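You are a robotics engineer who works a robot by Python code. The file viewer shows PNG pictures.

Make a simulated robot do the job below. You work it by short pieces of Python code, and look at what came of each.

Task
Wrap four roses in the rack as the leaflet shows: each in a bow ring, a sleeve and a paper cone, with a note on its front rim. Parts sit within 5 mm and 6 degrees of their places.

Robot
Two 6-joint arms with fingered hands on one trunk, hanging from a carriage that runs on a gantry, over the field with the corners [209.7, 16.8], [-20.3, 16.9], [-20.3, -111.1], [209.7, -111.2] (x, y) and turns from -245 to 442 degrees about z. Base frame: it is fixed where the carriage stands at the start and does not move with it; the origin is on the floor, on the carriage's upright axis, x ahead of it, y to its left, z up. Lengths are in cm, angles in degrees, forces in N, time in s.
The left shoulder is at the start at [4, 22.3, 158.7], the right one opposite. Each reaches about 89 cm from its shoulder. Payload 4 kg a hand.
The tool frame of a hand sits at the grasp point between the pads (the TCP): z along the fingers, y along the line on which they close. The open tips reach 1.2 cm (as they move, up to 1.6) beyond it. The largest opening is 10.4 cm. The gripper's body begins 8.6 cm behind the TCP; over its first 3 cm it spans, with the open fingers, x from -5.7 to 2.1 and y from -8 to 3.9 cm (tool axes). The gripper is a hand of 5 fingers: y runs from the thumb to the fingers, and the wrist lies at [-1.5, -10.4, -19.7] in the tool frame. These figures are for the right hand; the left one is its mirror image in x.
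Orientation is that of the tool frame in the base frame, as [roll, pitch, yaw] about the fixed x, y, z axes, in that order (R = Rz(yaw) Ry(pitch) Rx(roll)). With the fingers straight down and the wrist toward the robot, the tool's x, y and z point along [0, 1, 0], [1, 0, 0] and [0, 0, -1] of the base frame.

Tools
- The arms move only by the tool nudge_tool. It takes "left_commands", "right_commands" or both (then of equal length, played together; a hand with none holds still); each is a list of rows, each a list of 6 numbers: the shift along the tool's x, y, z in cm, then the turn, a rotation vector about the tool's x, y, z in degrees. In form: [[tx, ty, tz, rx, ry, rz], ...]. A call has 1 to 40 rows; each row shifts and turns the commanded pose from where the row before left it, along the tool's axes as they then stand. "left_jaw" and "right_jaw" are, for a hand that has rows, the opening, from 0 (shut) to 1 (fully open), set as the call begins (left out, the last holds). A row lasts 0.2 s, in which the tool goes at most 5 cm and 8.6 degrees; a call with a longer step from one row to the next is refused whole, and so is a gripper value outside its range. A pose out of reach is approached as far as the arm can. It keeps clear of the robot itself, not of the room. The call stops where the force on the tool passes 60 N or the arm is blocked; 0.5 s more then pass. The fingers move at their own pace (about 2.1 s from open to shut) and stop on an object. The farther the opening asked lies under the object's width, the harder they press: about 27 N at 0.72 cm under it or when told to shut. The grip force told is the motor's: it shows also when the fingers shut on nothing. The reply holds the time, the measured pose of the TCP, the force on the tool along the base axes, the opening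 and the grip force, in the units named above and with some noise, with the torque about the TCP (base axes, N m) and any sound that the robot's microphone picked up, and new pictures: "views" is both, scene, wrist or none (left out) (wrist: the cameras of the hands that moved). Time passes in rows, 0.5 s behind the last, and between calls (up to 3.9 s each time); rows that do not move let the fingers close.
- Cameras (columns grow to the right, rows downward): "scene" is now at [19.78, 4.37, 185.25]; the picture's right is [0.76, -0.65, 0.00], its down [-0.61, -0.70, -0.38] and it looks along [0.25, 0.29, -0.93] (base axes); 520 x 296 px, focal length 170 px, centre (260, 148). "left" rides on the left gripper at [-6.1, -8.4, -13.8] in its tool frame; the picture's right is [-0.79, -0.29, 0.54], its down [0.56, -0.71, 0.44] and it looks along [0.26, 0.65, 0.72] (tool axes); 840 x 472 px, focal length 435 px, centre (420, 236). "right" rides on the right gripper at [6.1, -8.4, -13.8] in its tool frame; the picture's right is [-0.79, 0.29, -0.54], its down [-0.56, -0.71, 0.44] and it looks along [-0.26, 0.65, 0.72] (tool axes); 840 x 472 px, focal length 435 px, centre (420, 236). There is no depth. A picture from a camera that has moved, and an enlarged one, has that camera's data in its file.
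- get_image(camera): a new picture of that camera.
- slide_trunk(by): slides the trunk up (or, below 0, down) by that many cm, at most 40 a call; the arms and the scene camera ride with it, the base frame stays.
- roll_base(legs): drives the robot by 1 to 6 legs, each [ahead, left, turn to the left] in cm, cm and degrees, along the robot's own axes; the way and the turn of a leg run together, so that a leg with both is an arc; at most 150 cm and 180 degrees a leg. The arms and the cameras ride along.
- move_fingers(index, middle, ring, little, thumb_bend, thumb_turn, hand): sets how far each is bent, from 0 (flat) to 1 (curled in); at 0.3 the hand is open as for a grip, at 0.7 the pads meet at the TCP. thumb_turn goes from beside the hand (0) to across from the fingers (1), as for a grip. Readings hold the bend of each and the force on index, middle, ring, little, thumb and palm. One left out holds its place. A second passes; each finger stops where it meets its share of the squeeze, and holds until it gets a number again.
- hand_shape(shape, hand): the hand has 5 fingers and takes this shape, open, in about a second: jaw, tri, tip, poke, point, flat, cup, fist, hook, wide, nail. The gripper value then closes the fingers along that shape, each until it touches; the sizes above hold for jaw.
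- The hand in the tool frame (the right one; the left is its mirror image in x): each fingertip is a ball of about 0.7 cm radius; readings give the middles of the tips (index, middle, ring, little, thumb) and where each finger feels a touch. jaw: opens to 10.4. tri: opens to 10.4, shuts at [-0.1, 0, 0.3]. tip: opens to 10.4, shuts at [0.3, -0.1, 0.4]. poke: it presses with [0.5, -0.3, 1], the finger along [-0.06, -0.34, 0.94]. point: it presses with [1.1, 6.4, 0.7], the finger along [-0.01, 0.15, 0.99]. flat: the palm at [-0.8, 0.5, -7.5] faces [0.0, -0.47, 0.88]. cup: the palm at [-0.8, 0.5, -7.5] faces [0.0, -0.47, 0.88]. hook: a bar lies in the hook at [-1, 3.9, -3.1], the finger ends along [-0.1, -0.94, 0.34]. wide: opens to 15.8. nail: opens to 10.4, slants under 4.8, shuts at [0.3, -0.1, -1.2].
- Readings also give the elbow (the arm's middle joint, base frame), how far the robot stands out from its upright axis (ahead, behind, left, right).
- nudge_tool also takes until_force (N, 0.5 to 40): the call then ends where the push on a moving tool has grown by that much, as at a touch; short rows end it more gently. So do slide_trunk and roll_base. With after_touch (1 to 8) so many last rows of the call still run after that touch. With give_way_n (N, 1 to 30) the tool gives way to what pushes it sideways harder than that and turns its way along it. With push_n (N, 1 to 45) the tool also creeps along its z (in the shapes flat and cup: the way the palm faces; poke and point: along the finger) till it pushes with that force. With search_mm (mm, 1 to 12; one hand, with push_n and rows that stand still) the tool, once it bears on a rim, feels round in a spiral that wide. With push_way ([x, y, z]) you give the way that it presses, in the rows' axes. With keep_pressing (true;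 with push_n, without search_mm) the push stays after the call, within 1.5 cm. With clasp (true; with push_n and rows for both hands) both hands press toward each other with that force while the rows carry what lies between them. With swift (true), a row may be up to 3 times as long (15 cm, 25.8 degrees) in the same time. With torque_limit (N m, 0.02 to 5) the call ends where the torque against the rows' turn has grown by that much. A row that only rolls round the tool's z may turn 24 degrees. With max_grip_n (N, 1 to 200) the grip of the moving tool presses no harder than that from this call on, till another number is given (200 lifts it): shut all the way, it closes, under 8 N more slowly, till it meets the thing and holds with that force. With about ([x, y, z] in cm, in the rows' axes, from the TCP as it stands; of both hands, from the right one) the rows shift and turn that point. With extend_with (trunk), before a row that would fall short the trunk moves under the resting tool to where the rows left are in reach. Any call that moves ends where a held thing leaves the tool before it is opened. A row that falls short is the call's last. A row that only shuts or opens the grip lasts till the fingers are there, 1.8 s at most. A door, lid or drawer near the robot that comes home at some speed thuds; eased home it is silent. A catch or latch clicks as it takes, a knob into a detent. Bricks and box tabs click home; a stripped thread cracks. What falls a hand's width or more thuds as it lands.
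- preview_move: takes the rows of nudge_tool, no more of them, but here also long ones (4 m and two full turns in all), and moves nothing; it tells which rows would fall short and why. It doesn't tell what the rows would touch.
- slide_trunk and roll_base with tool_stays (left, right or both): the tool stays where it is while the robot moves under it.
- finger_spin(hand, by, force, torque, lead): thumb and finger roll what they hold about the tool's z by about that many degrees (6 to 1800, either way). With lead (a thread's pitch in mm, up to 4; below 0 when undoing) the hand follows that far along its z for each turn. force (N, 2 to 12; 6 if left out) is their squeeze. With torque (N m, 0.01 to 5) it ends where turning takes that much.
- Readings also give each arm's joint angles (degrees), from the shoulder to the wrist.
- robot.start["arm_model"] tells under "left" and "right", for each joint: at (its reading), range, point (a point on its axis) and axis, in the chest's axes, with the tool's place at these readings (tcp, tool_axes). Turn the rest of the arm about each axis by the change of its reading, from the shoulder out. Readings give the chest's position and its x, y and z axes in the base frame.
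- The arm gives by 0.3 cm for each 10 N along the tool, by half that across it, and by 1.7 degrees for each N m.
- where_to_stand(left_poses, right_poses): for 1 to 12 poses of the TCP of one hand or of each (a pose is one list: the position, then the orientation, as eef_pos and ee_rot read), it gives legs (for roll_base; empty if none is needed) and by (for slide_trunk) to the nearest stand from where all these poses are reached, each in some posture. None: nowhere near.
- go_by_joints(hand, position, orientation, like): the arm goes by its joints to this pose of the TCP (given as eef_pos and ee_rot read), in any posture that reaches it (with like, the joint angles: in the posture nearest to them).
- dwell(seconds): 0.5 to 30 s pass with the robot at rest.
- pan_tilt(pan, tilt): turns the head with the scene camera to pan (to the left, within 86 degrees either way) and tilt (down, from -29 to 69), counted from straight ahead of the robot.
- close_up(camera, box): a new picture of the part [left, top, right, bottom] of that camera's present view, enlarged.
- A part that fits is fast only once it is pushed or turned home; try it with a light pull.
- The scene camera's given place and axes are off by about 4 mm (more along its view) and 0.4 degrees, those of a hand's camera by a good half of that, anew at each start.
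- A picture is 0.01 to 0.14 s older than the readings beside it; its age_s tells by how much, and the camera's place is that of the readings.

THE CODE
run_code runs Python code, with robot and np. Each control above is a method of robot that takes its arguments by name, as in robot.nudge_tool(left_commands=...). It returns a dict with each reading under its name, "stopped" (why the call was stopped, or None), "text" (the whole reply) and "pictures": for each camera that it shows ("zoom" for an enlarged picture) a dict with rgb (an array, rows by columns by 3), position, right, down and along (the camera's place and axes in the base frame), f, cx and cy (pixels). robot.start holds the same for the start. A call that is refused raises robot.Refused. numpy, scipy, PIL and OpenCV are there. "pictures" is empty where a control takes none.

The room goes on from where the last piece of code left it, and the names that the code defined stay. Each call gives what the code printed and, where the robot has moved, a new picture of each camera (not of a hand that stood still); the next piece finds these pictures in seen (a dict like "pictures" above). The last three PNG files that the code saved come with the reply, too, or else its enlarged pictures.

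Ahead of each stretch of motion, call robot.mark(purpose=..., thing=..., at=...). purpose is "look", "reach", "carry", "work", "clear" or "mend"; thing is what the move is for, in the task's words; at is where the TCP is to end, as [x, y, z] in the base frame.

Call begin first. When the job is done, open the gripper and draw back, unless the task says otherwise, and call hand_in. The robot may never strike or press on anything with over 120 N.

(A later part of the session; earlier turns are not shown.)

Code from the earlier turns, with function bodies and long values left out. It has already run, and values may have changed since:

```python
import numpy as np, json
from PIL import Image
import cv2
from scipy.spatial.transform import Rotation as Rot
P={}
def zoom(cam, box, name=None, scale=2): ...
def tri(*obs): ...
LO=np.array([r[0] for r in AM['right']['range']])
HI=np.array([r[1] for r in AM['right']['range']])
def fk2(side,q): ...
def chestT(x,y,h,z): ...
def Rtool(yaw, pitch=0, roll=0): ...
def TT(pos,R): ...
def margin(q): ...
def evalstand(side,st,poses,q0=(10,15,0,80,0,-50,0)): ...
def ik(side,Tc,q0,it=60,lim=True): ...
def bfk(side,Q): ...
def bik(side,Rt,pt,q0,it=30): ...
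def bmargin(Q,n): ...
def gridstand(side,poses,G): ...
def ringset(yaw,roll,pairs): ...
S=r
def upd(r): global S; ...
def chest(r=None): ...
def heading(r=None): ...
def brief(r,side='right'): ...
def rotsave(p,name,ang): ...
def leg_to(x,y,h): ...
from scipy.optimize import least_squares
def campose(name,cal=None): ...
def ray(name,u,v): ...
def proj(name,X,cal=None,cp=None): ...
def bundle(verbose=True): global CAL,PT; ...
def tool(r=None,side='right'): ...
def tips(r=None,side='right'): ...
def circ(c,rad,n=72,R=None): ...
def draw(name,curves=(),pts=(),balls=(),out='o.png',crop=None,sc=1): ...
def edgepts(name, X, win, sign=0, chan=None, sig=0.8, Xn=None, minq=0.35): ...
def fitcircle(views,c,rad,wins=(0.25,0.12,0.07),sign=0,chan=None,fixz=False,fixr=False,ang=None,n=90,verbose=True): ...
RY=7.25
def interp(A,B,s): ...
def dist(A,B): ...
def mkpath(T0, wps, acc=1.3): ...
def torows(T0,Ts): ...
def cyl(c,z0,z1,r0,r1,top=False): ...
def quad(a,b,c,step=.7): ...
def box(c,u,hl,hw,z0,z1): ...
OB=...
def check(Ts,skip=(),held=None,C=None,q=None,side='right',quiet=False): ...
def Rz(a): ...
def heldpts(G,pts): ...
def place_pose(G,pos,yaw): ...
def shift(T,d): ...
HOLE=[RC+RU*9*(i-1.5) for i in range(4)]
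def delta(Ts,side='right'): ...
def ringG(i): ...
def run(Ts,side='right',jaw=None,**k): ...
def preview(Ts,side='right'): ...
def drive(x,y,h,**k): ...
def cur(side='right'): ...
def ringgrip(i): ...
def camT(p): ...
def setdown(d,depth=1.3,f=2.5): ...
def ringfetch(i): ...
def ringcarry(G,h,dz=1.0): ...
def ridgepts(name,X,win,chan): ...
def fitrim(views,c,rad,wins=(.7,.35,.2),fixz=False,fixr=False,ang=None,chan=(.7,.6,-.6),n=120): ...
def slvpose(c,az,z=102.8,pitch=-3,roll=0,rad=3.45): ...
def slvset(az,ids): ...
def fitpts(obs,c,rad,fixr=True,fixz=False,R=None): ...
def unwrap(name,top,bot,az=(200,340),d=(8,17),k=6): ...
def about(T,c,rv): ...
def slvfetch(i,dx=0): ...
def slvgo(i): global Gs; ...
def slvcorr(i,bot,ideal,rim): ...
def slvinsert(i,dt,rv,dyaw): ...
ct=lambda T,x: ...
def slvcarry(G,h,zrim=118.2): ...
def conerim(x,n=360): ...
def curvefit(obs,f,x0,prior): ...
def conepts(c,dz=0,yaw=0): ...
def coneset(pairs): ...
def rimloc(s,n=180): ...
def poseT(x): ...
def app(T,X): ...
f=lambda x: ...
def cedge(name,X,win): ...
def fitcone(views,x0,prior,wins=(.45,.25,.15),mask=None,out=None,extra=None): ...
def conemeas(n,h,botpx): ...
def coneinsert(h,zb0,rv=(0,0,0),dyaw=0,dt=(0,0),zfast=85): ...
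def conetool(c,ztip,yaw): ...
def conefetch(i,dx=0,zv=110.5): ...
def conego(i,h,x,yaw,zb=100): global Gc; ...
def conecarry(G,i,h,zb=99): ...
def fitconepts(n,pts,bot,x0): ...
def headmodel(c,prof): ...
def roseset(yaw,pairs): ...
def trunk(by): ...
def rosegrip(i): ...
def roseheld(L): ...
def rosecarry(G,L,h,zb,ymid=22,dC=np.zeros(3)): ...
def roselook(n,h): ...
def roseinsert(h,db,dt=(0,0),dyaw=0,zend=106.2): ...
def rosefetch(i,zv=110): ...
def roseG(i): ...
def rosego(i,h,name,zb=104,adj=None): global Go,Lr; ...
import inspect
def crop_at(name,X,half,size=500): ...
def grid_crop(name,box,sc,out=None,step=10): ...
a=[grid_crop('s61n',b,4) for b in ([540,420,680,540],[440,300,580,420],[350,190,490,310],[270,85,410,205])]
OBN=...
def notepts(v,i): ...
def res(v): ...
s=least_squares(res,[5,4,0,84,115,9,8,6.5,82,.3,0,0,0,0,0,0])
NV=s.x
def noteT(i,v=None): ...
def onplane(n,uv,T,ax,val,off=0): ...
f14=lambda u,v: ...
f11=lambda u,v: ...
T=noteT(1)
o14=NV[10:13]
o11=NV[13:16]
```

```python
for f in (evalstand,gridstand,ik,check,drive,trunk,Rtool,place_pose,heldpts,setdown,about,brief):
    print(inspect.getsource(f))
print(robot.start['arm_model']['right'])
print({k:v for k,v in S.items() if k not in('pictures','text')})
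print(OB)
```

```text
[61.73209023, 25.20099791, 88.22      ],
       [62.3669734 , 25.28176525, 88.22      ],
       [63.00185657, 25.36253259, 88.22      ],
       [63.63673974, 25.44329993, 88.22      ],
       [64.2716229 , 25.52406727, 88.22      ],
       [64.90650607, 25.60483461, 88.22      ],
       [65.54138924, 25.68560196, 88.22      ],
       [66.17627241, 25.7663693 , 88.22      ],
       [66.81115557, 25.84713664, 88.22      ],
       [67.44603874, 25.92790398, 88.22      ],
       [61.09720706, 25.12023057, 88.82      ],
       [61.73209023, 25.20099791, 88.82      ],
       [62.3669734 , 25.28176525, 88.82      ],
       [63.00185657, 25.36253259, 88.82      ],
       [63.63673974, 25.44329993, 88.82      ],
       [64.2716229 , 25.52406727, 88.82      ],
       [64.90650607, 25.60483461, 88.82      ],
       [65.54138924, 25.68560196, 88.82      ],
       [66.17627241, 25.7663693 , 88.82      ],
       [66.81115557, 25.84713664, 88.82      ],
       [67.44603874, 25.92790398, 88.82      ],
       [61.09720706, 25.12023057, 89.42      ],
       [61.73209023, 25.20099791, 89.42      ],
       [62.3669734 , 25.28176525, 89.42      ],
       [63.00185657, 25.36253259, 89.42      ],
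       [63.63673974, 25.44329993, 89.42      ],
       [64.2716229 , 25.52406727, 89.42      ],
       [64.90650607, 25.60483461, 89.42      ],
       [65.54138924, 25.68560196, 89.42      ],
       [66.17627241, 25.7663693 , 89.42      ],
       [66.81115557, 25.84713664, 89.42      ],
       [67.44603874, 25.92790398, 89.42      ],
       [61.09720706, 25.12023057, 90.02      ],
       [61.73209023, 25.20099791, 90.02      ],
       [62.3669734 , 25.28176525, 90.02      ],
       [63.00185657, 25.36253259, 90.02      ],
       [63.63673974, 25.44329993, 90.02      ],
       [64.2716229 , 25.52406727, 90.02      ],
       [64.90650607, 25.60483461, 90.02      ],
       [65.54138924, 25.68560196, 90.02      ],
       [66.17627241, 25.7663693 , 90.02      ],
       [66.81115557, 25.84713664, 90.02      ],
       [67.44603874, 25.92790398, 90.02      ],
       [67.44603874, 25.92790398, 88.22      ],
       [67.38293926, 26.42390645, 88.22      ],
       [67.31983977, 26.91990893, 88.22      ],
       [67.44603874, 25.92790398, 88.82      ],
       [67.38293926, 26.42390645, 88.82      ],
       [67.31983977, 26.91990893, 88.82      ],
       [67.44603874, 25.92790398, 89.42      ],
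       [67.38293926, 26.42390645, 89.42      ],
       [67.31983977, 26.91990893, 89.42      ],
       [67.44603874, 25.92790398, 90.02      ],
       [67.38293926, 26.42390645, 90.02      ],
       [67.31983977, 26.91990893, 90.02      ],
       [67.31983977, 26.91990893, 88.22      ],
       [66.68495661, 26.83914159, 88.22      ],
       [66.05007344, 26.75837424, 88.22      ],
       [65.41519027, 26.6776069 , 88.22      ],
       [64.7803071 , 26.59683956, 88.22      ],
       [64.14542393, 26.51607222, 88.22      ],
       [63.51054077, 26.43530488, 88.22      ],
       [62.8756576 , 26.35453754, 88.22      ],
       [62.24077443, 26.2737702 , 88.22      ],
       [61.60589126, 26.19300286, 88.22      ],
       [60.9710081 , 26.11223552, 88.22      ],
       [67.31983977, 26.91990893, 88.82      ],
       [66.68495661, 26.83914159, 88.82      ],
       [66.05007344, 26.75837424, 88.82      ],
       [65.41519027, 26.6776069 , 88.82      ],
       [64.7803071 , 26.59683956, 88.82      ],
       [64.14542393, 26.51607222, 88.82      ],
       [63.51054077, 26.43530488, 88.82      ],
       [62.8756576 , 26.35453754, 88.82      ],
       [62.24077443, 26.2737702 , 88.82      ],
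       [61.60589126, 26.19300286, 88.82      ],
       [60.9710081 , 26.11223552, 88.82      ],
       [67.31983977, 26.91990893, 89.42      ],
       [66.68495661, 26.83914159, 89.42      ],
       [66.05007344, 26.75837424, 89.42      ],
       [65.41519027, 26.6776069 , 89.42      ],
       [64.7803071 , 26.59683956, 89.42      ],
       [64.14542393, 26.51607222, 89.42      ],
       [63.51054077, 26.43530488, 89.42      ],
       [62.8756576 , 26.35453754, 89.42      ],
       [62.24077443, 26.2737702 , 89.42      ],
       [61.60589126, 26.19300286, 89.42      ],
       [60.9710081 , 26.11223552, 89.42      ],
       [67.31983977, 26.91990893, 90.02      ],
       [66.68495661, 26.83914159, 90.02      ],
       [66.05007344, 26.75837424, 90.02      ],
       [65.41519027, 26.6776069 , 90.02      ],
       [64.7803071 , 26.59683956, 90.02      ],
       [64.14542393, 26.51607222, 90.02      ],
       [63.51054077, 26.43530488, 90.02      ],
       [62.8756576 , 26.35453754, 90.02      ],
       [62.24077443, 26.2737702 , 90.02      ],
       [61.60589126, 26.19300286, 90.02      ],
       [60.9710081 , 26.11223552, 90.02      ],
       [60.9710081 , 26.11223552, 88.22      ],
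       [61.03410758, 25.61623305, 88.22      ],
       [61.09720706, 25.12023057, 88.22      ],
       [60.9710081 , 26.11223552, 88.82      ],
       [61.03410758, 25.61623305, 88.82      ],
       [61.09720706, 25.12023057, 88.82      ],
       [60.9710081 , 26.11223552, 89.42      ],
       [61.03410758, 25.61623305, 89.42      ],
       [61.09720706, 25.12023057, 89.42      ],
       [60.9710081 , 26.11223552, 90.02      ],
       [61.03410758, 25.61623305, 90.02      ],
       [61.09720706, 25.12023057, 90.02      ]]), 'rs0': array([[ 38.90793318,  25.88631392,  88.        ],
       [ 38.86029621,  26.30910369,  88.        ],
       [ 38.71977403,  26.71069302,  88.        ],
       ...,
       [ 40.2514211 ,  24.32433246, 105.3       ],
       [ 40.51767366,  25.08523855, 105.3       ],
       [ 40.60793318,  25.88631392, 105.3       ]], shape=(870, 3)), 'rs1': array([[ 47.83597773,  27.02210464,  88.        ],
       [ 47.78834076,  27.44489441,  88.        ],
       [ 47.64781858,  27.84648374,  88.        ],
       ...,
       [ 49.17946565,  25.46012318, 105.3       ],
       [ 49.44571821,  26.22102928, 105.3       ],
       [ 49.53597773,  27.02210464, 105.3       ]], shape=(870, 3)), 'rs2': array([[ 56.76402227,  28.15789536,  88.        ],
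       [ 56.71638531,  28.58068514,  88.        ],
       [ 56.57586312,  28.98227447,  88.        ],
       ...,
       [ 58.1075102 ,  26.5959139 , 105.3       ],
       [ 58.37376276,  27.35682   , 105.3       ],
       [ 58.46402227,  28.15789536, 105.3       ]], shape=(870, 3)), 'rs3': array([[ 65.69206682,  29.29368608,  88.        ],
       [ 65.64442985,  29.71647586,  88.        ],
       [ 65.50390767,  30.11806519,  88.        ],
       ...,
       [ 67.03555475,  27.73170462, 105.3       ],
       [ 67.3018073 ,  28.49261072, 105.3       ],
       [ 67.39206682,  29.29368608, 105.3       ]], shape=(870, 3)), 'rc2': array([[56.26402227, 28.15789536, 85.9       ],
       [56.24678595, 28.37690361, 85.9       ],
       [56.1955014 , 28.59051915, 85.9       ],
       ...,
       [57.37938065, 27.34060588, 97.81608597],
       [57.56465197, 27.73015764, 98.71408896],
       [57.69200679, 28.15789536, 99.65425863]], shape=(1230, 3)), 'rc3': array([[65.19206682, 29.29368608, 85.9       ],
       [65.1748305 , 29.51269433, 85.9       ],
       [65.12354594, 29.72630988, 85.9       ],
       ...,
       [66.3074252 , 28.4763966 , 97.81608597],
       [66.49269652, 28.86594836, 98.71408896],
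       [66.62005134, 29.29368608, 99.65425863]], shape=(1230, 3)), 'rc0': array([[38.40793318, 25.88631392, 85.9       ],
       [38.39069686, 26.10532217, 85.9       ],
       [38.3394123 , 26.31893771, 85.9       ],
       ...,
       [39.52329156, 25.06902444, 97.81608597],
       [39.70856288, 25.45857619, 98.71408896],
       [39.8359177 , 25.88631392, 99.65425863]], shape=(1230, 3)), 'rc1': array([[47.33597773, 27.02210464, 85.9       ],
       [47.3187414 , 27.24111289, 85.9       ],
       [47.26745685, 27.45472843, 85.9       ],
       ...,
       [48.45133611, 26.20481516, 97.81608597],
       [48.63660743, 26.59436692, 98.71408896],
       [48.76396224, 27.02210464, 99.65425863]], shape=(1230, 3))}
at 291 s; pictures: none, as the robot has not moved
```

```python
def Gnote(roll=0,depth=.75):   # tool pose in the note's frame
    R=Rtool(90,0,roll);c=np.array([-0.1,-0.13,0.38]);return TT(np.array([0,.025,-depth])-R@c,R)
def rimT(h,lean=6.5,dz=0,dv=0,du=0,yaw=RY):
    R=Rz(yaw)@Rot.from_euler('x',lean,degrees=True).as_matrix()
    rim=np.array([*HOLE[h],105.35+dz])+Rz(yaw)@[du,-3.6+dv,0]
    return TT(rim-R@[0,.12,-1.75],R)
import itertools,time
G=np.array(list(itertools.product(range(40,111,6),range(-62,-15,5),range(60,161,10),range(126,160,6))),float);print(len(G))
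t0=time.time()
for roll in (-20,0,20):
    Gn=Gnote(roll)
    Mn=[gridstand('right',[noteT(i)@Gn],G) for i in range(4)]
    Mh=[gridstand('right',[rimT(h)@Gn],G) for h in range(4)]
    print('roll',roll,time.time()-t0)
    for i in range(4):
        print([ (round(np.minimum(Mn[i],Mh[h]).max()),G[np.minimum(Mn[i],Mh[h]).argmax()].astype(int).tolist()) for h in range(4)])
```

```text
7920
roll -20 19.44555354118347
[(12, [76, -37, 150, 150]), (18, [82, -32, 160, 156]), (23, [94, -32, 160, 156]), (27, [94, -42, 150, 150])]
[(11, [82, -27, 160, 156]), (17, [82, -37, 150, 150]), (23, [94, -32, 160, 156]), (28, [94, -47, 150, 144])]
[(14, [82, -32, 160, 150]), (17, [88, -32, 160, 150]), (25, [94, -37, 160, 150]), (30, [100, -37, 160, 150])]
[(11, [82, -27, 160, 150]), (16, [76, -52, 140, 126]), (23, [94, -32, 160, 150]), (28, [94, -47, 150, 138])]
roll 0 39.0318078994751
[(12, [58, -57, 120, 132]), (14, [46, -47, 110, 126]), (19, [52, -52, 110, 126]), (27, [58, -57, 110, 126])]
[(9, [58, -52, 120, 126]), (16, [64, -57, 120, 126]), (22, [64, -57, 120, 126]), (24, [106, -42, 150, 144])]
[(11, [64, -52, 130, 126]), (15, [100, -27, 160, 150]), (20, [106, -32, 160, 150]), (25, [70, -52, 120, 126])]
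[(8, [70, -47, 130, 132]), (15, [76, -52, 130, 126]), (20, [76, -52, 130, 126]), (26, [82, -52, 130, 126])]
roll 20 59.901660203933716
[(11, [64, -57, 120, 126]), (14, [70, -57, 120, 132]), (19, [64, -57, 110, 126]), (26, [64, -52, 110, 132])]
[(11, [76, -47, 130, 144]), (17, [70, -57, 120, 126]), (20, [76, -57, 120, 126]), (23, [76, -57, 120, 132])]
[(12, [76, -52, 130, 132]), (14, [76, -47, 130, 138]), (19, [82, -57, 130, 126]), (27, [76, -52, 120, 126])]
[(9, [76, -47, 130, 126]), (15, [76, -47, 130, 126]), (19, [88, -52, 130, 126]), (23, [88, -52, 130, 126])]
at 291 s; pictures: none, as the robot has not moved
```

```python
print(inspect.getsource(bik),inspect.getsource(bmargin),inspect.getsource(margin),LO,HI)
G=np.array(list(itertools.product(range(46,100,3),range(-62,-38,3),range(105,146,5),range(120,146,4))),float);print(len(G))
for roll in (0,15):
    Gn=Gnote(roll)
    poses=[rimT(0)@Gn,noteT(3)@Gn,noteT(0)@Gn,rimT(3)@Gn,shift(rimT(0)@Gn,[0,0,4]),shift(rimT(3)@Gn,[0,0,4])]
    M=gridstand('right',poses,G);o=np.argsort(-M)[:8]
    print(roll,[(round(M[k]),G[k].astype(int).tolist()) for k in o])
    print(evalstand('right',G[o[0]],poses,q0=[20,20,0,70,0,-65,30]))
```

```text
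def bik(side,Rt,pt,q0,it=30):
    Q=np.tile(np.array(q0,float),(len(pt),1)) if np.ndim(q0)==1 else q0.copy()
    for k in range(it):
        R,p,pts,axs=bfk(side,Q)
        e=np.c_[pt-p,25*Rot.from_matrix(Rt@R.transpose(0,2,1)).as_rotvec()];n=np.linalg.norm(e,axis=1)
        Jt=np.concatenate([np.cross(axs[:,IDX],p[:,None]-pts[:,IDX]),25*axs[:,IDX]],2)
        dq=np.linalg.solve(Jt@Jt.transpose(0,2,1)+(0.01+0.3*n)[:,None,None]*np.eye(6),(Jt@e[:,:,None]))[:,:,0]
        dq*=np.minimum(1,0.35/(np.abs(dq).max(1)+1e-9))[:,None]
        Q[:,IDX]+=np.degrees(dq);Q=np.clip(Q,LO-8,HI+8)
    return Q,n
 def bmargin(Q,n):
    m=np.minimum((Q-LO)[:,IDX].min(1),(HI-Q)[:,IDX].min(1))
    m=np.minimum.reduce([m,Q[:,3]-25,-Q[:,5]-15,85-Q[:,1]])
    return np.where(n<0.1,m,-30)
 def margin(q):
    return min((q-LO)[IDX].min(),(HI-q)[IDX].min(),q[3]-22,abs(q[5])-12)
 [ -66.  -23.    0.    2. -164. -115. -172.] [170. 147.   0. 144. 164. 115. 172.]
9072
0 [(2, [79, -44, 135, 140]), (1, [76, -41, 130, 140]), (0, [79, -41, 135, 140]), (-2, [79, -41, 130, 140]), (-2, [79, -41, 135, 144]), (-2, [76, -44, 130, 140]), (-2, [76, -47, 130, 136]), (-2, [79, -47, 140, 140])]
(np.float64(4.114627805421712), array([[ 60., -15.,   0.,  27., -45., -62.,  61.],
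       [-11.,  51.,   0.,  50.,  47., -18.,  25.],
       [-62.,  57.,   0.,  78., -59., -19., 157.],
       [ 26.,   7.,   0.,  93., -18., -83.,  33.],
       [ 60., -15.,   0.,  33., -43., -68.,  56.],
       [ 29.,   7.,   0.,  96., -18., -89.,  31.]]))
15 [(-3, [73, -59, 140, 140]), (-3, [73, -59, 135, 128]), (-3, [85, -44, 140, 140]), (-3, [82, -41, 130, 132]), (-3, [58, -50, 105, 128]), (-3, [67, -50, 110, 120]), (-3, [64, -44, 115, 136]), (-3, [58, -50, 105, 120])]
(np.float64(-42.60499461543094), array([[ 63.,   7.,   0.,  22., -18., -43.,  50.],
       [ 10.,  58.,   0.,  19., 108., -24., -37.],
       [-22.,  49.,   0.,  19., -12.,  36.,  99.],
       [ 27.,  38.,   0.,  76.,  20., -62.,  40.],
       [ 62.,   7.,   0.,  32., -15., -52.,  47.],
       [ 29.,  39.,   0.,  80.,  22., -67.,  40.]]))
at 291 s; pictures: none, as the robot has not moved
```

```python
def notecarry(Gt,i,h,T0=None,lean=6.5,dv=-.9,dz=2.0):
    # Gt: tool in note frame
    A=noteT(i)@Gt if T0 is None else T0
    up=shift(A,[0,0,3.2]);B=rimT(h,lean,dz=dz,dv=dv)@Gt
    w2=interp(up,B,.15);w2[:3,3]=[up[0,3]-3,min(up[1,3],20),96]
    w3=interp(up,B,.9);w3[:3,3]=B[:3,3]+[7,-3,2.5]
    return mkpath(A,[(up,.9,1.0),(w2,3.5,7),(w3,4.5,6),(B,2,0)])
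def pathstand(side,Ts,G,step=2,q0=[20,20,0,70,0,-65,30]):
    Rc=Rot.from_euler('z',G[:,2:3],degrees=True).as_matrix();pc=G[:,[0,1,3]]
    M=np.full(len(G),99.);alive=np.arange(len(G));Q=np.tile(np.array(q0,float),(len(G),1));first=True
    idx=list(range(len(Ts)-1,-1,-step));idx+=[0] if idx[-1] else []
    for k in idx:
        T=Ts[k];Rt=Rc[alive].transpose(0,2,1)@T[:3,:3];pt=np.einsum('nji,nj->ni',Rc[alive],T[:3,3]-pc[alive])
        q,n=bik(side,Rt,pt,Q[alive],22 if first else 10);first=False;Q[alive]=q
        M[alive]=np.minimum(M[alive],bmargin(q,n));alive=alive[M[alive]>0]
        if len(alive)==0: break
    return M
G=np.array(list(itertools.product(range(40,106,4),range(-62,-30,4),range(100,151,10),range(122,147,4))),float);print(len(G))
Gn=Gnote(0);t0=time.time();RES={}
Mn=[gridstand('right',[noteT(i)@Gn],G) for i in range(4)];Mh=[gridstand('right',[rimT(h)@Gn],G) for h in range(4)]
for i in range(4):
    for h in range(4):
        ok=np.where(np.minimum(Mn[i],Mh[h])>3)[0];M=np.full(len(G),-30.)
        if len(ok): M[ok]=pathstand('right',notecarry(Gn,i,h),G[ok])
        RES[i,h]=M;o=np.argsort(-M)[:3];print(i,h,len(ok),[(round(M[k]),G[k].astype(int).tolist()) for k in o])
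print(time.time()-t0)
```

```text
5712
0 0 25 [(1, [56, -54, 110, 134]), (-1, [44, -46, 110, 122]), (-1, [80, -34, 140, 146])]
0 1 106 [(9, [56, -58, 110, 126]), (7, [60, -54, 110, 138]), (7, [60, -54, 110, 134])]
0 2 322 [(17, [60, -58, 110, 130]), (15, [60, -54, 110, 138]), (14, [64, -58, 110, 130])]
0 3 655 [(22, [64, -58, 110, 134]), (20, [64, -58, 110, 130]), (19, [100, -46, 140, 146])]
1 0 24 [(-1, [84, -34, 140, 146]), (-4, [88, -34, 150, 146]), (-30, [104, -34, 120, 138])]
1 1 108 [(11, [68, -54, 120, 138]), (8, [56, -54, 110, 122]), (8, [68, -50, 120, 142])]
1 2 337 [(16, [72, -58, 120, 130]), (14, [60, -54, 110, 122]), (14, [60, -54, 110, 126])]
1 3 694 [(22, [76, -58, 120, 134]), (21, [76, -58, 120, 130]), (20, [64, -54, 110, 130])]
2 0 20 [(-2, [56, -46, 120, 122]), (-30, [104, -34, 120, 138]), (-30, [104, -34, 120, 142])]
2 1 105 [(6, [72, -50, 120, 138]), (2, [72, -46, 120, 142]), (0, [92, -34, 140, 146])]
2 2 321 [(15, [72, -58, 120, 122]), (12, [96, -42, 140, 146]), (12, [76, -54, 120, 134])]
2 3 649 [(20, [76, -58, 120, 122]), (19, [100, -46, 140, 142]), (18, [88, -54, 130, 138])]
3 0 23 [(-4, [64, -46, 130, 122]), (-30, [104, -34, 120, 138]), (-30, [104, -34, 120, 142])]
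3 1 97 [(0, [92, -34, 140, 146]), (0, [64, -46, 130, 126]), (0, [64, -46, 120, 122])]
3 2 284 [(11, [104, -34, 150, 146]), (11, [88, -50, 130, 138]), (10, [88, -46, 130, 142])]
3 3 535 [(17, [100, -46, 140, 142]), (16, [92, -50, 130, 138]), (15, [100, -42, 140, 142])]
30.944481372833252
at 291 s; pictures: none, as the robot has not moved
```

```python
best=[]
for ns in itertools.permutations(range(4),3):
    M=np.minimum.reduce([RES[n,h] for n,h in zip(ns,(1,2,3))]);k=M.argmax();rest=[i for i in range(4) if i not in ns][0]
    best.append((round(M[k],1),ns,G[k].astype(int).tolist(),round(Mn[rest][k])))
for b in sorted(best,reverse=True)[:6]: print(b)
best=[]
for ns in itertools.permutations(range(4),2):
    M=np.minimum.reduce([RES[n,h] for n,h in zip(ns,(2,3))]);k=M.argmax()
    best.append((round(M[k],1),ns,G[k].astype(int).tolist()))
for b in sorted(best,reverse=True)[:6]: print(b)
st=[68,-54,120,138]
for i,h in ((1,1),(2,2),(0,3)):
    Ts=notecarry(Gn,i,h);_,q=evalstand('right',st,[Ts[-1]],q0=[20,20,0,70,0,-65,30])
    e,m,Q=check(Ts[::-1],C=chestT(*st),q=q[0]);print(np.round(Q[::3]).astype(int))
```

```text
(np.float64(0.4), (3, 2, 1), [92, -34, 140, 146], 14)
(np.float64(0.4), (3, 1, 2), [92, -34, 140, 146], 14)
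(np.float64(0.4), (2, 3, 1), [92, -34, 140, 146], 14)
(np.float64(0.3), (1, 3, 2), [92, -34, 140, 146], 14)
(np.float64(0.2), (3, 0, 2), [92, -34, 140, 146], 13)
(np.float64(0.2), (3, 0, 1), [92, -34, 140, 146], 10)
(np.float64(12.5), (2, 1), [96, -42, 140, 146])
(np.float64(12.5), (2, 0), [96, -42, 140, 146])
(np.float64(12.5), (1, 2), [96, -42, 140, 146])
(np.float64(12.5), (1, 0), [96, -42, 140, 146])
(np.float64(12.5), (0, 2), [96, -42, 140, 146])
(np.float64(12.5), (0, 1), [96, -42, 140, 146])
rows 24 ikerr 0.01 margin 11 maxstep 12.0 qend [8.0, 49.0, 0.0, 44.0, 62.0, -29.0, -11.0] near []
[[ 57 -12   0  43 -30 -63  35]
 [ 49 -10   0  63 -27 -73  27]
 [ 37  -1   0  84 -17 -82  21]
 [ 25  18   0  96   0 -82  24]
 [  8  41   0 100  19 -70  34]
 [-13  64   0  93  35 -45  45]
 [-16  65   0  74  51 -30  28]
 [  3  52   0  51  59 -29  -3]]
rows 23 ikerr 5.3 margin 14 maxstep 19.0 qend [21.0, 45.0, 0.0, 36.0, 56.0, -31.0, -15.0] near []
[[ 49  -4   0  62 -21 -70  25]
 [ 43  -1   0  75 -17 -78  21]
 [ 33  11   0  90  -5 -84  20]
 [ 20  31   0  96  13 -77  27]
 [  4  51   0  92  29 -59  34]
 [ -7  63   0  79  46 -40  29]
 [ 22  50   0  38  57 -37 -14]
 [ 21  46   0  36  56 -32 -15]]
rows 21 ikerr 5.81 margin -11 maxstep 70.0 qend [-20.0, 55.0, 0.0, 67.0, 47.0, -19.0, 23.0] near []
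[[ 43   5   0  73 -10 -75  20]
 [ 38  10   0  84  -5 -82  19]
 [ 24  26   0  99   9 -84  25]
 [ -1  53   0 106  26 -66  43]
 [-42  86   0 101  28 -26  78]
 [-52  81   0  73 -24  -2 129]
 [-24  58   0  71  44 -19  31]]
at 291 s; pictures: none, as the robot has not moved
```

```python
G=np.array(list(itertools.product(range(70,116,4),range(-46,-13,4),range(130,191,10),range(138,163,4))),float);print(len(G))
t0=time.time();RES2={}
for roll in (0,-10,-20):
    Gn=Gnote(roll)
    Mn=[gridstand('right',[noteT(i)@Gn],G) for i in range(4)];Mh=[gridstand('right',[rimT(h)@Gn],G) for h in range(4)]
    for i in range(4):
        for h in range(4):
            ok=np.where(np.minimum(Mn[i],Mh[h])>3)[0];M=np.full(len(G),-30.)
            if len(ok): M[ok]=pathstand('right',notecarry(Gn,i,h),G[ok],3)
            RES2[roll,i,h]=M
    for hs in ((0,1,2,3),(1,2,3),(2,3)):
        best=[]
        for ns in itertools.permutations(range(4),len(hs)):
            M=np.minimum.reduce([RES2[roll,n,h] for n,h in zip(ns,hs)]);k=M.argmax()
            best.append((round(M[k],1),ns,G[k].astype(int).tolist()))
        print(roll,hs,sorted(best,reverse=True)[:2])
    print(time.time()-t0)
```

```text
5292
0 (0, 1, 2, 3) [(np.float64(-2.1), (0, 1, 3, 2), [98, -14, 170, 150]), (np.float64(-2.1), (0, 1, 2, 3), [98, -14, 170, 150])]
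0 (1, 2, 3) [(np.float64(7.4), (2, 0, 1), [98, -26, 160, 158]), (np.float64(7.2), (1, 0, 2), [98, -26, 160, 158])]
0 (2, 3) [(np.float64(16.4), (0, 2), [110, -26, 170, 158]), (np.float64(15.7), (1, 2), [110, -26, 170, 158])]
30.11716055870056
-10 (0, 1, 2, 3) [(np.float64(-2.1), (0, 1, 3, 2), [94, -14, 170, 150]), (np.float64(-2.1), (0, 1, 2, 3), [94, -14, 170, 150])]
-10 (1, 2, 3) [(np.float64(8.8), (3, 2, 1), [102, -14, 180, 162]), (np.float64(8.8), (3, 1, 2), [102, -14, 180, 162])]
-10 (2, 3) [(np.float64(16.4), (3, 2), [114, -14, 190, 162]), (np.float64(16.4), (2, 3), [114, -14, 190, 162])]
62.79511094093323
-20 (0, 1, 2, 3) [(np.float64(-1.4), (2, 3, 0, 1), [94, -14, 190, 158]), (np.float64(-1.4), (0, 1, 3, 2), [90, -14, 170, 150])]
-20 (1, 2, 3) [(np.float64(8.4), (3, 2, 1), [90, -26, 160, 158]), (np.float64(8.2), (2, 3, 1), [90, -26, 160, 158])]
-20 (2, 3) [(np.float64(17.1), (2, 3), [98, -34, 160, 154]), (np.float64(17.0), (3, 2), [98, -34, 160, 154])]
97.71171188354492
at 291 s; pictures: none, as the robot has not moved
```

```python
G=np.array(list(itertools.product(range(84,111,2),range(-52,-29,2),range(125,156,5),range(136,155,3))),float);print(len(G))
Gn=Gnote(0);t0=time.time();RES3={}
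Mn=[gridstand('right',[noteT(i)@Gn],G) for i in range(4)];Mh={h:gridstand('right',[rimT(h)@Gn],G) for h in (2,3)}
for i in range(4):
    for h in (2,3):
        ok=np.where(np.minimum(Mn[i],Mh[h])>9)[0];M=np.full(len(G),-30.)
        if len(ok): M[ok]=pathstand('right',notecarry(Gn,i,h),G[ok],3)
        RES3[i,h]=M
best=[]
for ns in itertools.permutations(range(4),2):
    M=np.minimum.reduce([RES3[n,h] for n,h in zip(ns,(3,2))]+[Mn[j]+3 for j in range(4)])
    for k in np.argsort(-M)[:2]: best.append((round(float(M[k]),1),ns,G[k].astype(int).tolist(),[round(Mn[j][k]) for j in range(4)]))
for b in sorted(best,reverse=True)[:10]: print(b)
print(time.time()-t0)
```

```text
8232
(14.1, (2, 3), [106, -34, 155, 148], [19, 23, 22, 16])
(14.1, (2, 1), [106, -34, 155, 148], [19, 23, 22, 16])
(13.9, (3, 2), [106, -34, 155, 148], [19, 23, 22, 16])
(13.9, (3, 1), [106, -34, 155, 148], [19, 23, 22, 16])
(13.7, (2, 1), [102, -36, 150, 148], [20, 21, 17, 11])
(13.5, (2, 3), [106, -32, 155, 148], [18, 22, 23, 18])
(13.4, (3, 2), [106, -32, 155, 148], [18, 22, 23, 18])
(13.4, (3, 1), [106, -32, 155, 148], [18, 22, 23, 18])
(13.0, (1, 2), [102, -36, 150, 148], [20, 21, 17, 11])
(12.9, (1, 3), [106, -34, 155, 148], [19, 23, 22, 16])
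34.59703254699707
at 291 s; pictures: none, as the robot has not moved
```

```python
def armspheres(st,q,side='right'):
    C=chestT(*st);T,pts,axs=fk2(side,q);pts=app(C,pts);T=C@T
    a=C[:3,:3]@axs[4];sp=[[*(pts[4]+a*s),4.2 if s<17 else 5.2] for s in(0,5,10,15,21)]+[[*(pts[3]+(pts[4]-pts[3])*s),6.5] for s in (0,.5)]+[[*(pts[2]+(pts[3]-pts[2])*s),6] for s in (0,.25,.5,.75)]
    sp+=[[*(pts[6]+(T[:3,3]-pts[6])*s),4.2] for s in (0,.2,.4)]
    return np.array(sp)
camrel=np.linalg.inv(chest())@np.r_[P['s61n']['position'],1];print(camrel)
def los(st,q,X):
    o=(chestT(*st)@camrel)[:3];sp=armspheres(st,q);d=X-o;L=np.linalg.norm(d);d/=L;t=np.clip((sp[:,:3]-o)@d,0,L)
    return round(float((np.linalg.norm(o+t[:,None]*d-sp[:,:3],axis=1)-sp[:,3]).min()),1),round(L)
for st,prs in (([102,-36,150,148],((2,3),(1,2))),([96,-42,140,146],((2,3),(1,2)))):
  for i,h in prs:
    Ts=notecarry(Gn,i,h);_,q=evalstand('right',st,[Ts[-1]],q0=[20,20,0,70,0,-65,30])
    e,m,Q=check(Ts[::-1],C=chestT(*st),q=q[0]);print(np.round(Q[::4]).astype(int),'los rim',los(st,Q[0],rimT(h)[:3,3]-[0,0,2]),'note',los(st,Q[-1],noteT(i)[:3,3]-[0,0,2]))
for st in ([59,-44,110,140],[50,-44,110,140],[40,-44,110,140],[30,-44,110,140],[80,-44,110,140],[75,-44,110,136],[85,-44,110,136]):
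    out=[]
    for T in [rimT(h) for h in range(4)]+[noteT(i) for i in range(4)]:
        m,q=evalstand('right',st,[T@Gn],q0=[20,20,0,70,0,-65,30]);out.append((round(m),los(st,q[0],T[:3,3]-[0,0,2])[0]))
    print(st,out)
```

```text
[21.05214164 -5.63659864 28.3         1.        ]
rows 21 ikerr 0.01 margin 14 maxstep 11.0 qend [-36.0, 32.0, 0.0, 76.0, -27.0, -33.0, 104.0] near []
[[ 31  -4   0  72 -38 -76  54]
 [ 19  -2   0  93 -36 -84  48]
 [ -6  12   0 114 -23 -84  57]
 [-40  38   0 118 -14 -68  91]
 [-46  39   0  95 -21 -44 106]
 [-36  32   0  76 -27 -33 104]] los rim (-1.6, 88) note (-0.2, 109)
rows 22 ikerr 0.01 margin 13 maxstep 11.0 qend [-42.0, 26.0, 0.0, 84.0, -35.0, -37.0, 109.0] near []
[[ 45  -8   0  45 -44 -69  66]
 [ 30  -9   0  75 -43 -80  54]
 [  5   0   0 104 -34 -83  52]
 [-26  21   0 119 -20 -76  72]
 [-53  38   0 110 -24 -54 106]
 [-43  27   0  87 -34 -38 108]] los rim (-0.6, 90) note (-0.2, 106)
rows 21 ikerr 0.01 margin 16 maxstep 11.0 qend [-23.0, 37.0, 0.0, 70.0, -10.0, -28.0, 79.0] near []
[[ 36  -5   0  67 -35 -72  46]
 [ 25  -3   0  88 -31 -81  40]
 [  2  15   0 109 -15 -82  47]
 [-31  46   0 113  -3 -63  80]
 [-35  45   0  89  -7 -38  88]
 [-23  37   0  70 -10 -28  79]] los rim (-1.4, 87) note (0.2, 110)
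rows 22 ikerr 0.01 margin 12 maxstep 12.0 qend [-34.0, 34.0, 0.0, 81.0, -21.0, -31.0, 91.0] near []
[[ 50 -10   0  40 -43 -64  59]
 [ 35 -10   0  72 -40 -76  46]
 [ 11   2   0 101 -27 -81  42]
 [-18  29   0 115  -9 -73  63]
 [-47  51   0 105 -12 -47 100]
 [-35  35   0  83 -20 -32  92]] los rim (-0.6, 89) note (0.2, 107)
[59, -44, 110, 140] [(-7, -2.1), (0, -2.0), (9, -1.8), (21, -4.0), (7, 2.6), (16, 2.6), (-36, -1.0), (-40, -1.9)]
[50, -44, 110, 140] [(-2, -2.4), (8, -2.2), (21, -4.6), (36, -3.1), (-34, 1.9), (-37, -0.8), (-42, -1.9), (-44, -1.6)]
[40, -44, 110, 140] [(8, -2.2), (22, -5.0), (35, -2.8), (41, -0.2), (-43, -0.6), (-45, 0.1), (-45, 0.2), (-49, -1.2)]
[30, -44, 110, 140] [(23, -5.0), (34, -2.4), (41, 0.1), (48, 2.4), (-51, 0.2), (-49, 1.3), (-51, 0.4), (-58, -3.2)]
[80, -44, 110, 140] [(-40, -3.7), (-34, -2.8), (-5, -1.8), (0, -2.1), (23, 0.8), (25, 0.4), (24, -1.2), (-32, -0.2)]
[75, -44, 110, 136] [(-35, -3.1), (-8, -0.9), (-4, -1.1), (3, -1.3), (21, 1.1), (26, 1.4), (27, -0.1), (0, 1.7)]
[85, -44, 110, 136] [(-43, -1.4), (-37, -2.2), (-8, -0.5), (-3, -1.2), (34, 0.6), (35, 0.3), (33, -1.7), (23, -2.6)]
at 291 s; pictures: none, as the robot has not moved
```

```python
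G=np.array(list(itertools.product(range(92,113,2),range(-44,-25,2),range(140,166,5),[150])),float);print(len(G))
Mn=[gridstand('right',[noteT(i)@Gn],G) for i in range(4)]
RES3={(i,h):pathstand('right',notecarry(Gn,i,h),G,3) for i in range(4) for h in (2,3)}
best=[]
for ns in itertools.permutations(range(4),2):
    M=np.minimum.reduce([RES3[n,h] for n,h in zip(ns,(3,2))]+[Mn[j]+3 for j in range(4)])
    for k in np.argsort(-M)[:3]: best.append((round(float(M[k]),1),ns,G[k].astype(int).tolist(),[round(Mn[j][k]) for j in range(4)]))
for b in sorted(best,reverse=True)[:14]: print(b)
print(np.round(tool(side='left')[:3,3],1), {k:v for k,v in S.items() if 'out' in k or 'elbow' in k})
```

```text
660
(14.2, (3, 2), [106, -32, 155, 150], [21, 23, 20, 14])
(14.2, (3, 1), [106, -32, 155, 150], [21, 23, 20, 14])
(14.2, (2, 3), [106, -32, 155, 150], [21, 23, 20, 14])
(14.2, (2, 1), [106, -32, 155, 150], [21, 23, 20, 14])
(14.2, (1, 3), [106, -32, 155, 150], [21, 23, 20, 14])
(14.2, (1, 2), [106, -32, 155, 150], [21, 23, 20, 14])
(13.8, (2, 3), [112, -28, 165, 150], [20, 22, 25, 23])
(13.8, (2, 1), [112, -28, 165, 150], [20, 22, 25, 23])
(13.7, (3, 2), [110, -28, 160, 150], [20, 23, 26, 22])
(13.7, (3, 1), [110, -28, 160, 150], [20, 23, 26, 22])
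(13.7, (2, 3), [110, -28, 160, 150], [20, 23, 26, 22])
(13.7, (2, 1), [110, -28, 160, 150], [20, 23, 26, 22])
(13.7, (1, 3), [110, -28, 160, 150], [20, 23, 26, 22])
(13.7, (1, 2), [110, -28, 160, 150], [20, 23, 26, 22])
[  9.  -11.3 109.1] {'left_elbow': [23.5, -49.14, 118.38], 'right_elbow': [75.39, -4.27, 130.33], "right joints allow a turn about the tool's z of": [130.0, -10.0], 'stands out': [73.5, 9.4, 42.1, 44.5]}
at 291 s; pictures: none, as the robot has not moved
```

```python
SA=[106,-32,155,150];Gn=Gnote(0)
def boxpts(T,lo,hi,st=.5):
    ax=[np.linspace(a,b,max(2,int((b-a)/st)+1)) for a,b in zip(lo,hi)]
    return app(T,np.array(list(itertools.product(*ax))))
for i in range(4):
    OB['note%d'%i]=boxpts(noteT(i),[-2,0,-4],[2,.05,0]);OB['plate%d'%i]=boxpts(TT(noteT(i)[:3,3],Rz(-.5)),[-2.8,.3,-5.8],[2.8,.4,-1.8])
hov=shift(noteT(2)@Gn,[0,-1,8]);pre=chest()@np.linalg.inv(chestT(*SA))@hov;print(np.round(pre,2))
T0=cur();w1=shift(T0,[0,0,5]);w2=interp(w1,pre,.4);w2[2,3]=109
Ts=mkpath(T0,[(w1,1.6,2),(w2,4.3,10),(pre,4.3,0)]);e,m,Q=check(Ts);print(np.round(Q[::3]).astype(int))
preview(Ts)
print(leg_to(*SA[:3]))
```

```text
[[ -0.7    0.71   0.04 104.47]
 [  0.71   0.7    0.04 -11.16]
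 [  0.     0.06  -1.    90.58]
 [  0.     0.     0.     1.  ]]
rows 20 ikerr 0.01 margin 17 maxstep 13.0 qend [-49.0, 34.0, 0.0, 97.0, -26.0, -47.0, 110.0] near []
[[ 49  11   0  47  40 -77 -62]
 [ 39  14   0  70  40 -84 -47]
 [ 14  24   0 102  36 -77 -17]
 [-11  35   0 117  24 -64  17]
 [-33  40   0 117   1 -52  54]
 [-45  37   0 108 -18 -48  88]
 [-49  34   0  98 -26 -48 109]]
every row is in reach
right fingertips at the last pose, as now bent (base frame): [[106.1, -8.4, 90.3], [107.4, -9.7, 90.3], [105.6, -13.7, 96.1], [106.4, -15.1, 96.7], [102.3, -13.3, 90.0]]
[-23.63, -43.81, 44.98]
at 291 s; pictures: scene
```

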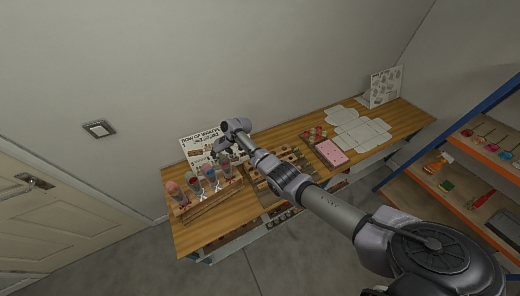

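```python
robot.mark(purpose='reach',thing='note',at=list(np.round((noteT(2)@Gn)[:3,3],1)))
r=run(Ts,jaw=0.22)
zoom('scene',[160,140,250,215],'s62a',2)
r=drive(*SA[:3])
zoom('right',[0,0,840,472],'r62',1)
print(np.round(tool()-hov,2))
```

```text
t 295.3 stop None pos [104.61, -11.16, 90.49] rot [176.7, 0.1, 134.7] F [-0.4, 0.9, 0.2] w 2.53 g 0.2 ff [0.1, 0.1, 0.0, 0.1, 0.0, 0.1] chest [58.97, -43.87, 149.98] 110.02
   err [ 0.14 -0.   -0.09] [-0.1 -0.1  0.2]
t 298.3 stop None pos [115.04, 23.33, 90.55] rot [176.7, 0.0, 179.9] F [-0.1, -0.2, 0.2] w 2.53 g 0.0 ff [0.0, 0.0, 0.1, 0.0, 0.0, 0.0] chest [106.01, -31.91, 149.9] 155.08
   err [ 0.07 -0.06  0.07]
[[-0.   -0.01 -0.   -0.02]
 [-0.01  0.    0.    0.03]
 [-0.    0.    0.   -0.05]
 [ 0.    0.    0.    0.  ]]
at 298 s; pictures: scene, right, left, s62a.png, r62.png
```

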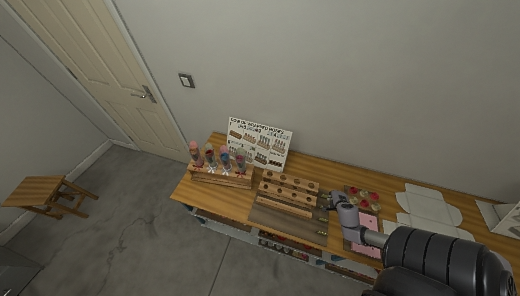

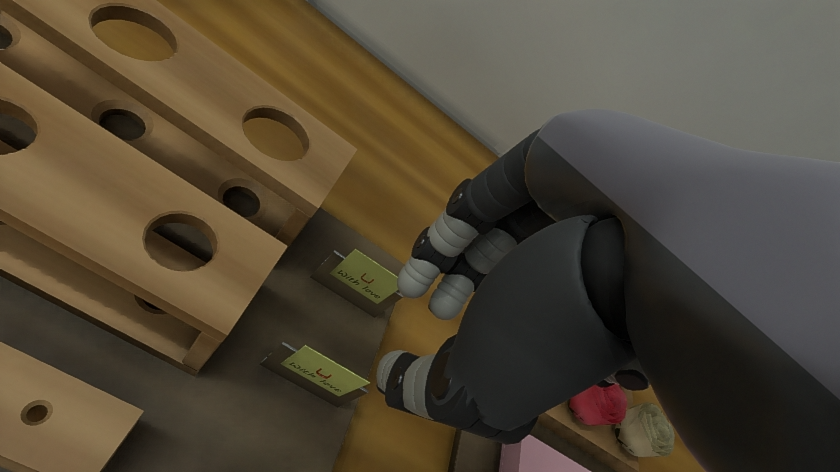

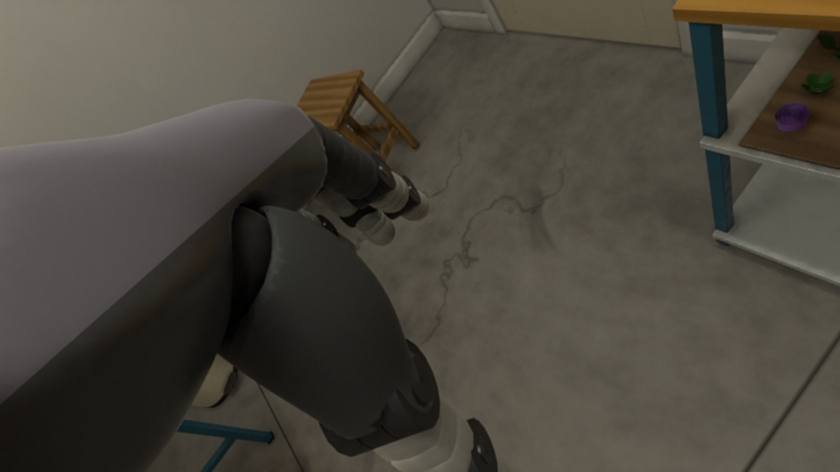

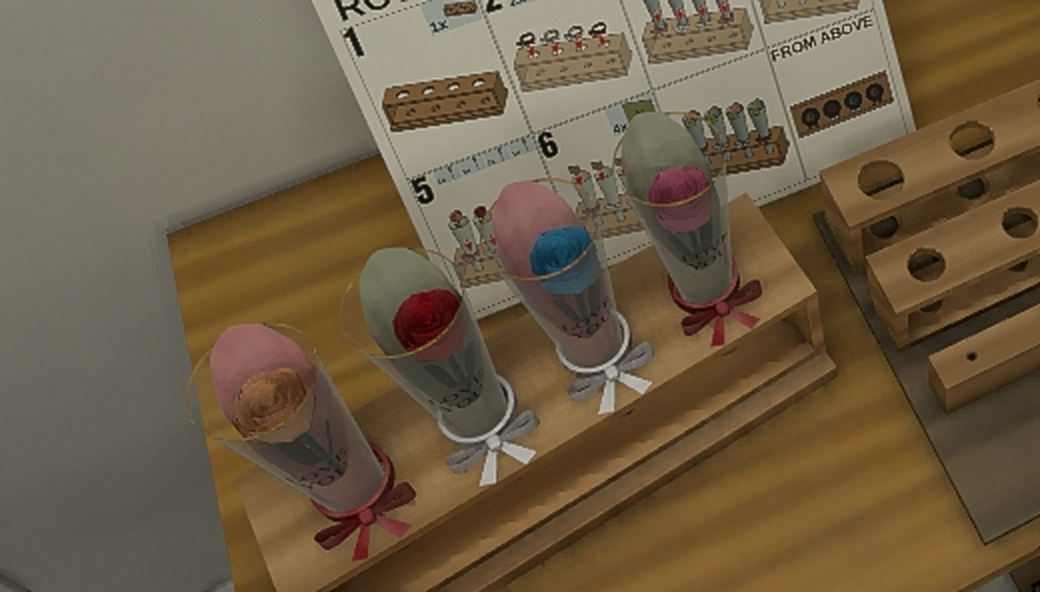

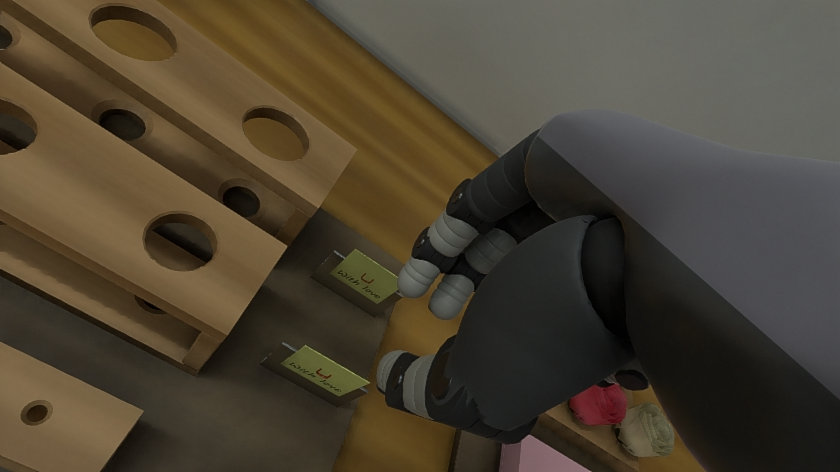

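```python
zoom('right',[240,230,440,420],'r62n',1)
cs=[]
for i in range(4):
    q=notepts(NV,i);cs+=[np.array([q[k] for k in ('tl','tr','br','bl','tl')]),np.array([q[k] for k in ('ptl','ptr','pbr','pbl','ptl')])]
draw('r62n',curves=cs,out='a.png')
zoom('scene',[180,132,260,182],'s62b',2)
zoom('scene',[300,180,350,240],'s62n',2);draw('s62n',curves=cs,out='b.png')
cs2=[circ([*HOLE[h],105.2],3.59) for h in range(4)]
draw('s62b',curves=cs2,out='c.png')
```

```text
at 298 s; pictures: s62n.png, b.png, c.png
```

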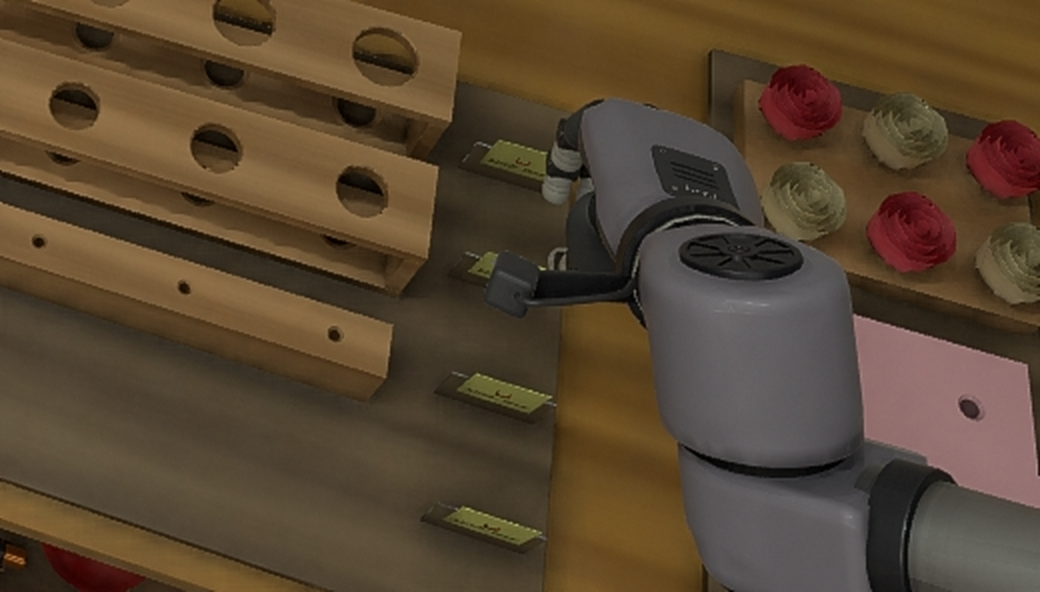

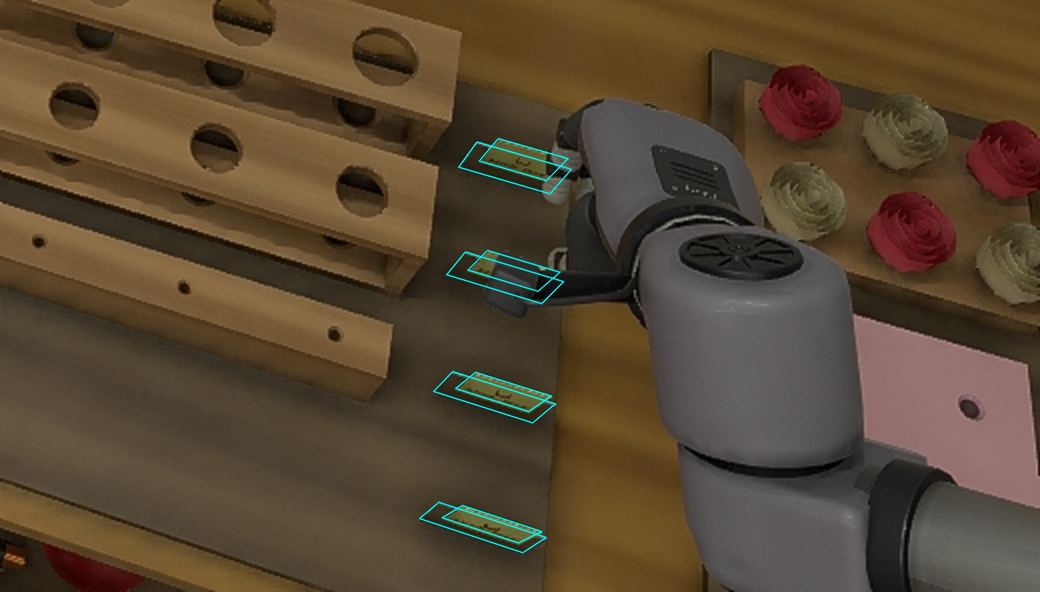

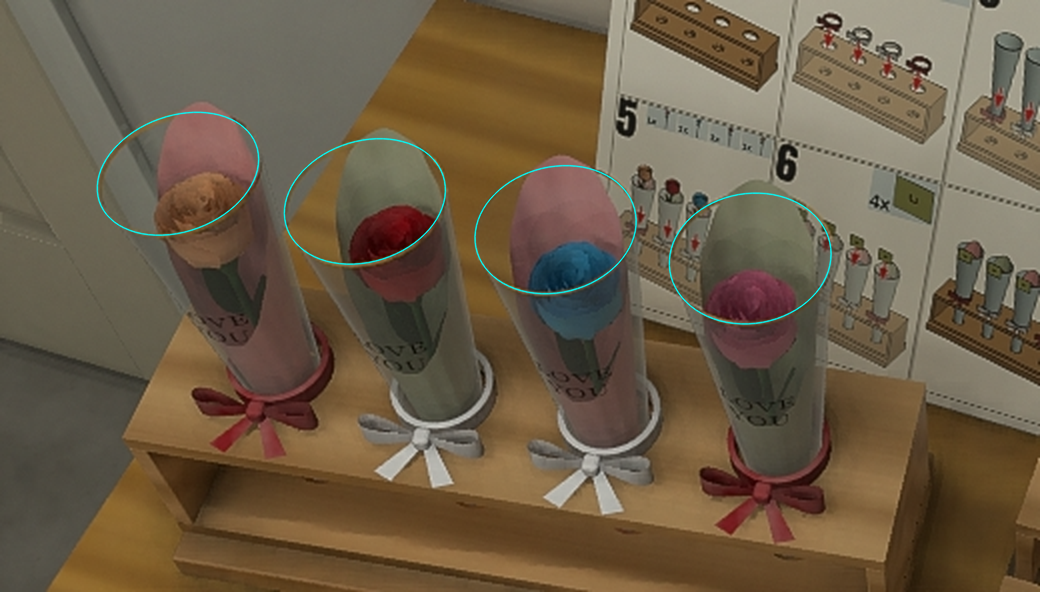

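```python
RIM=[fitrim(['s62a','s62b'],[*HOLE[h],105.2],3.59,wins=(.5,.3,.2),fixr=True,chan=(.5,.5,-1)) for h in range(4)]
for h in range(4): print(np.round(RIM[h][:3]-[*HOLE[h],0],2))
draw('r62n',curves=cs,out='a.png')
zoom('scene',[250,140,295,175],'s62l',2)
```

```text
['s62a', 's62b'] [ 37.    26.06 105.     3.59] [63, 93] 0.36
['s62a', 's62b'] [ 45.89  27.16 104.97   3.59] [49, 67] 0.34
['s62a', 's62b'] [ 54.81  28.25 105.06   3.59] [81, 55] 0.37
['s62a', 's62b'] [ 63.86  29.45 105.06   3.59] [73, 76] 0.36
[ -0.01   0.17 105.  ]
[ -0.05   0.13 104.97]
[ -0.06   0.09 105.06]
[  0.07   0.15 105.06]
at 298 s; pictures: a.png, s62l.png
```

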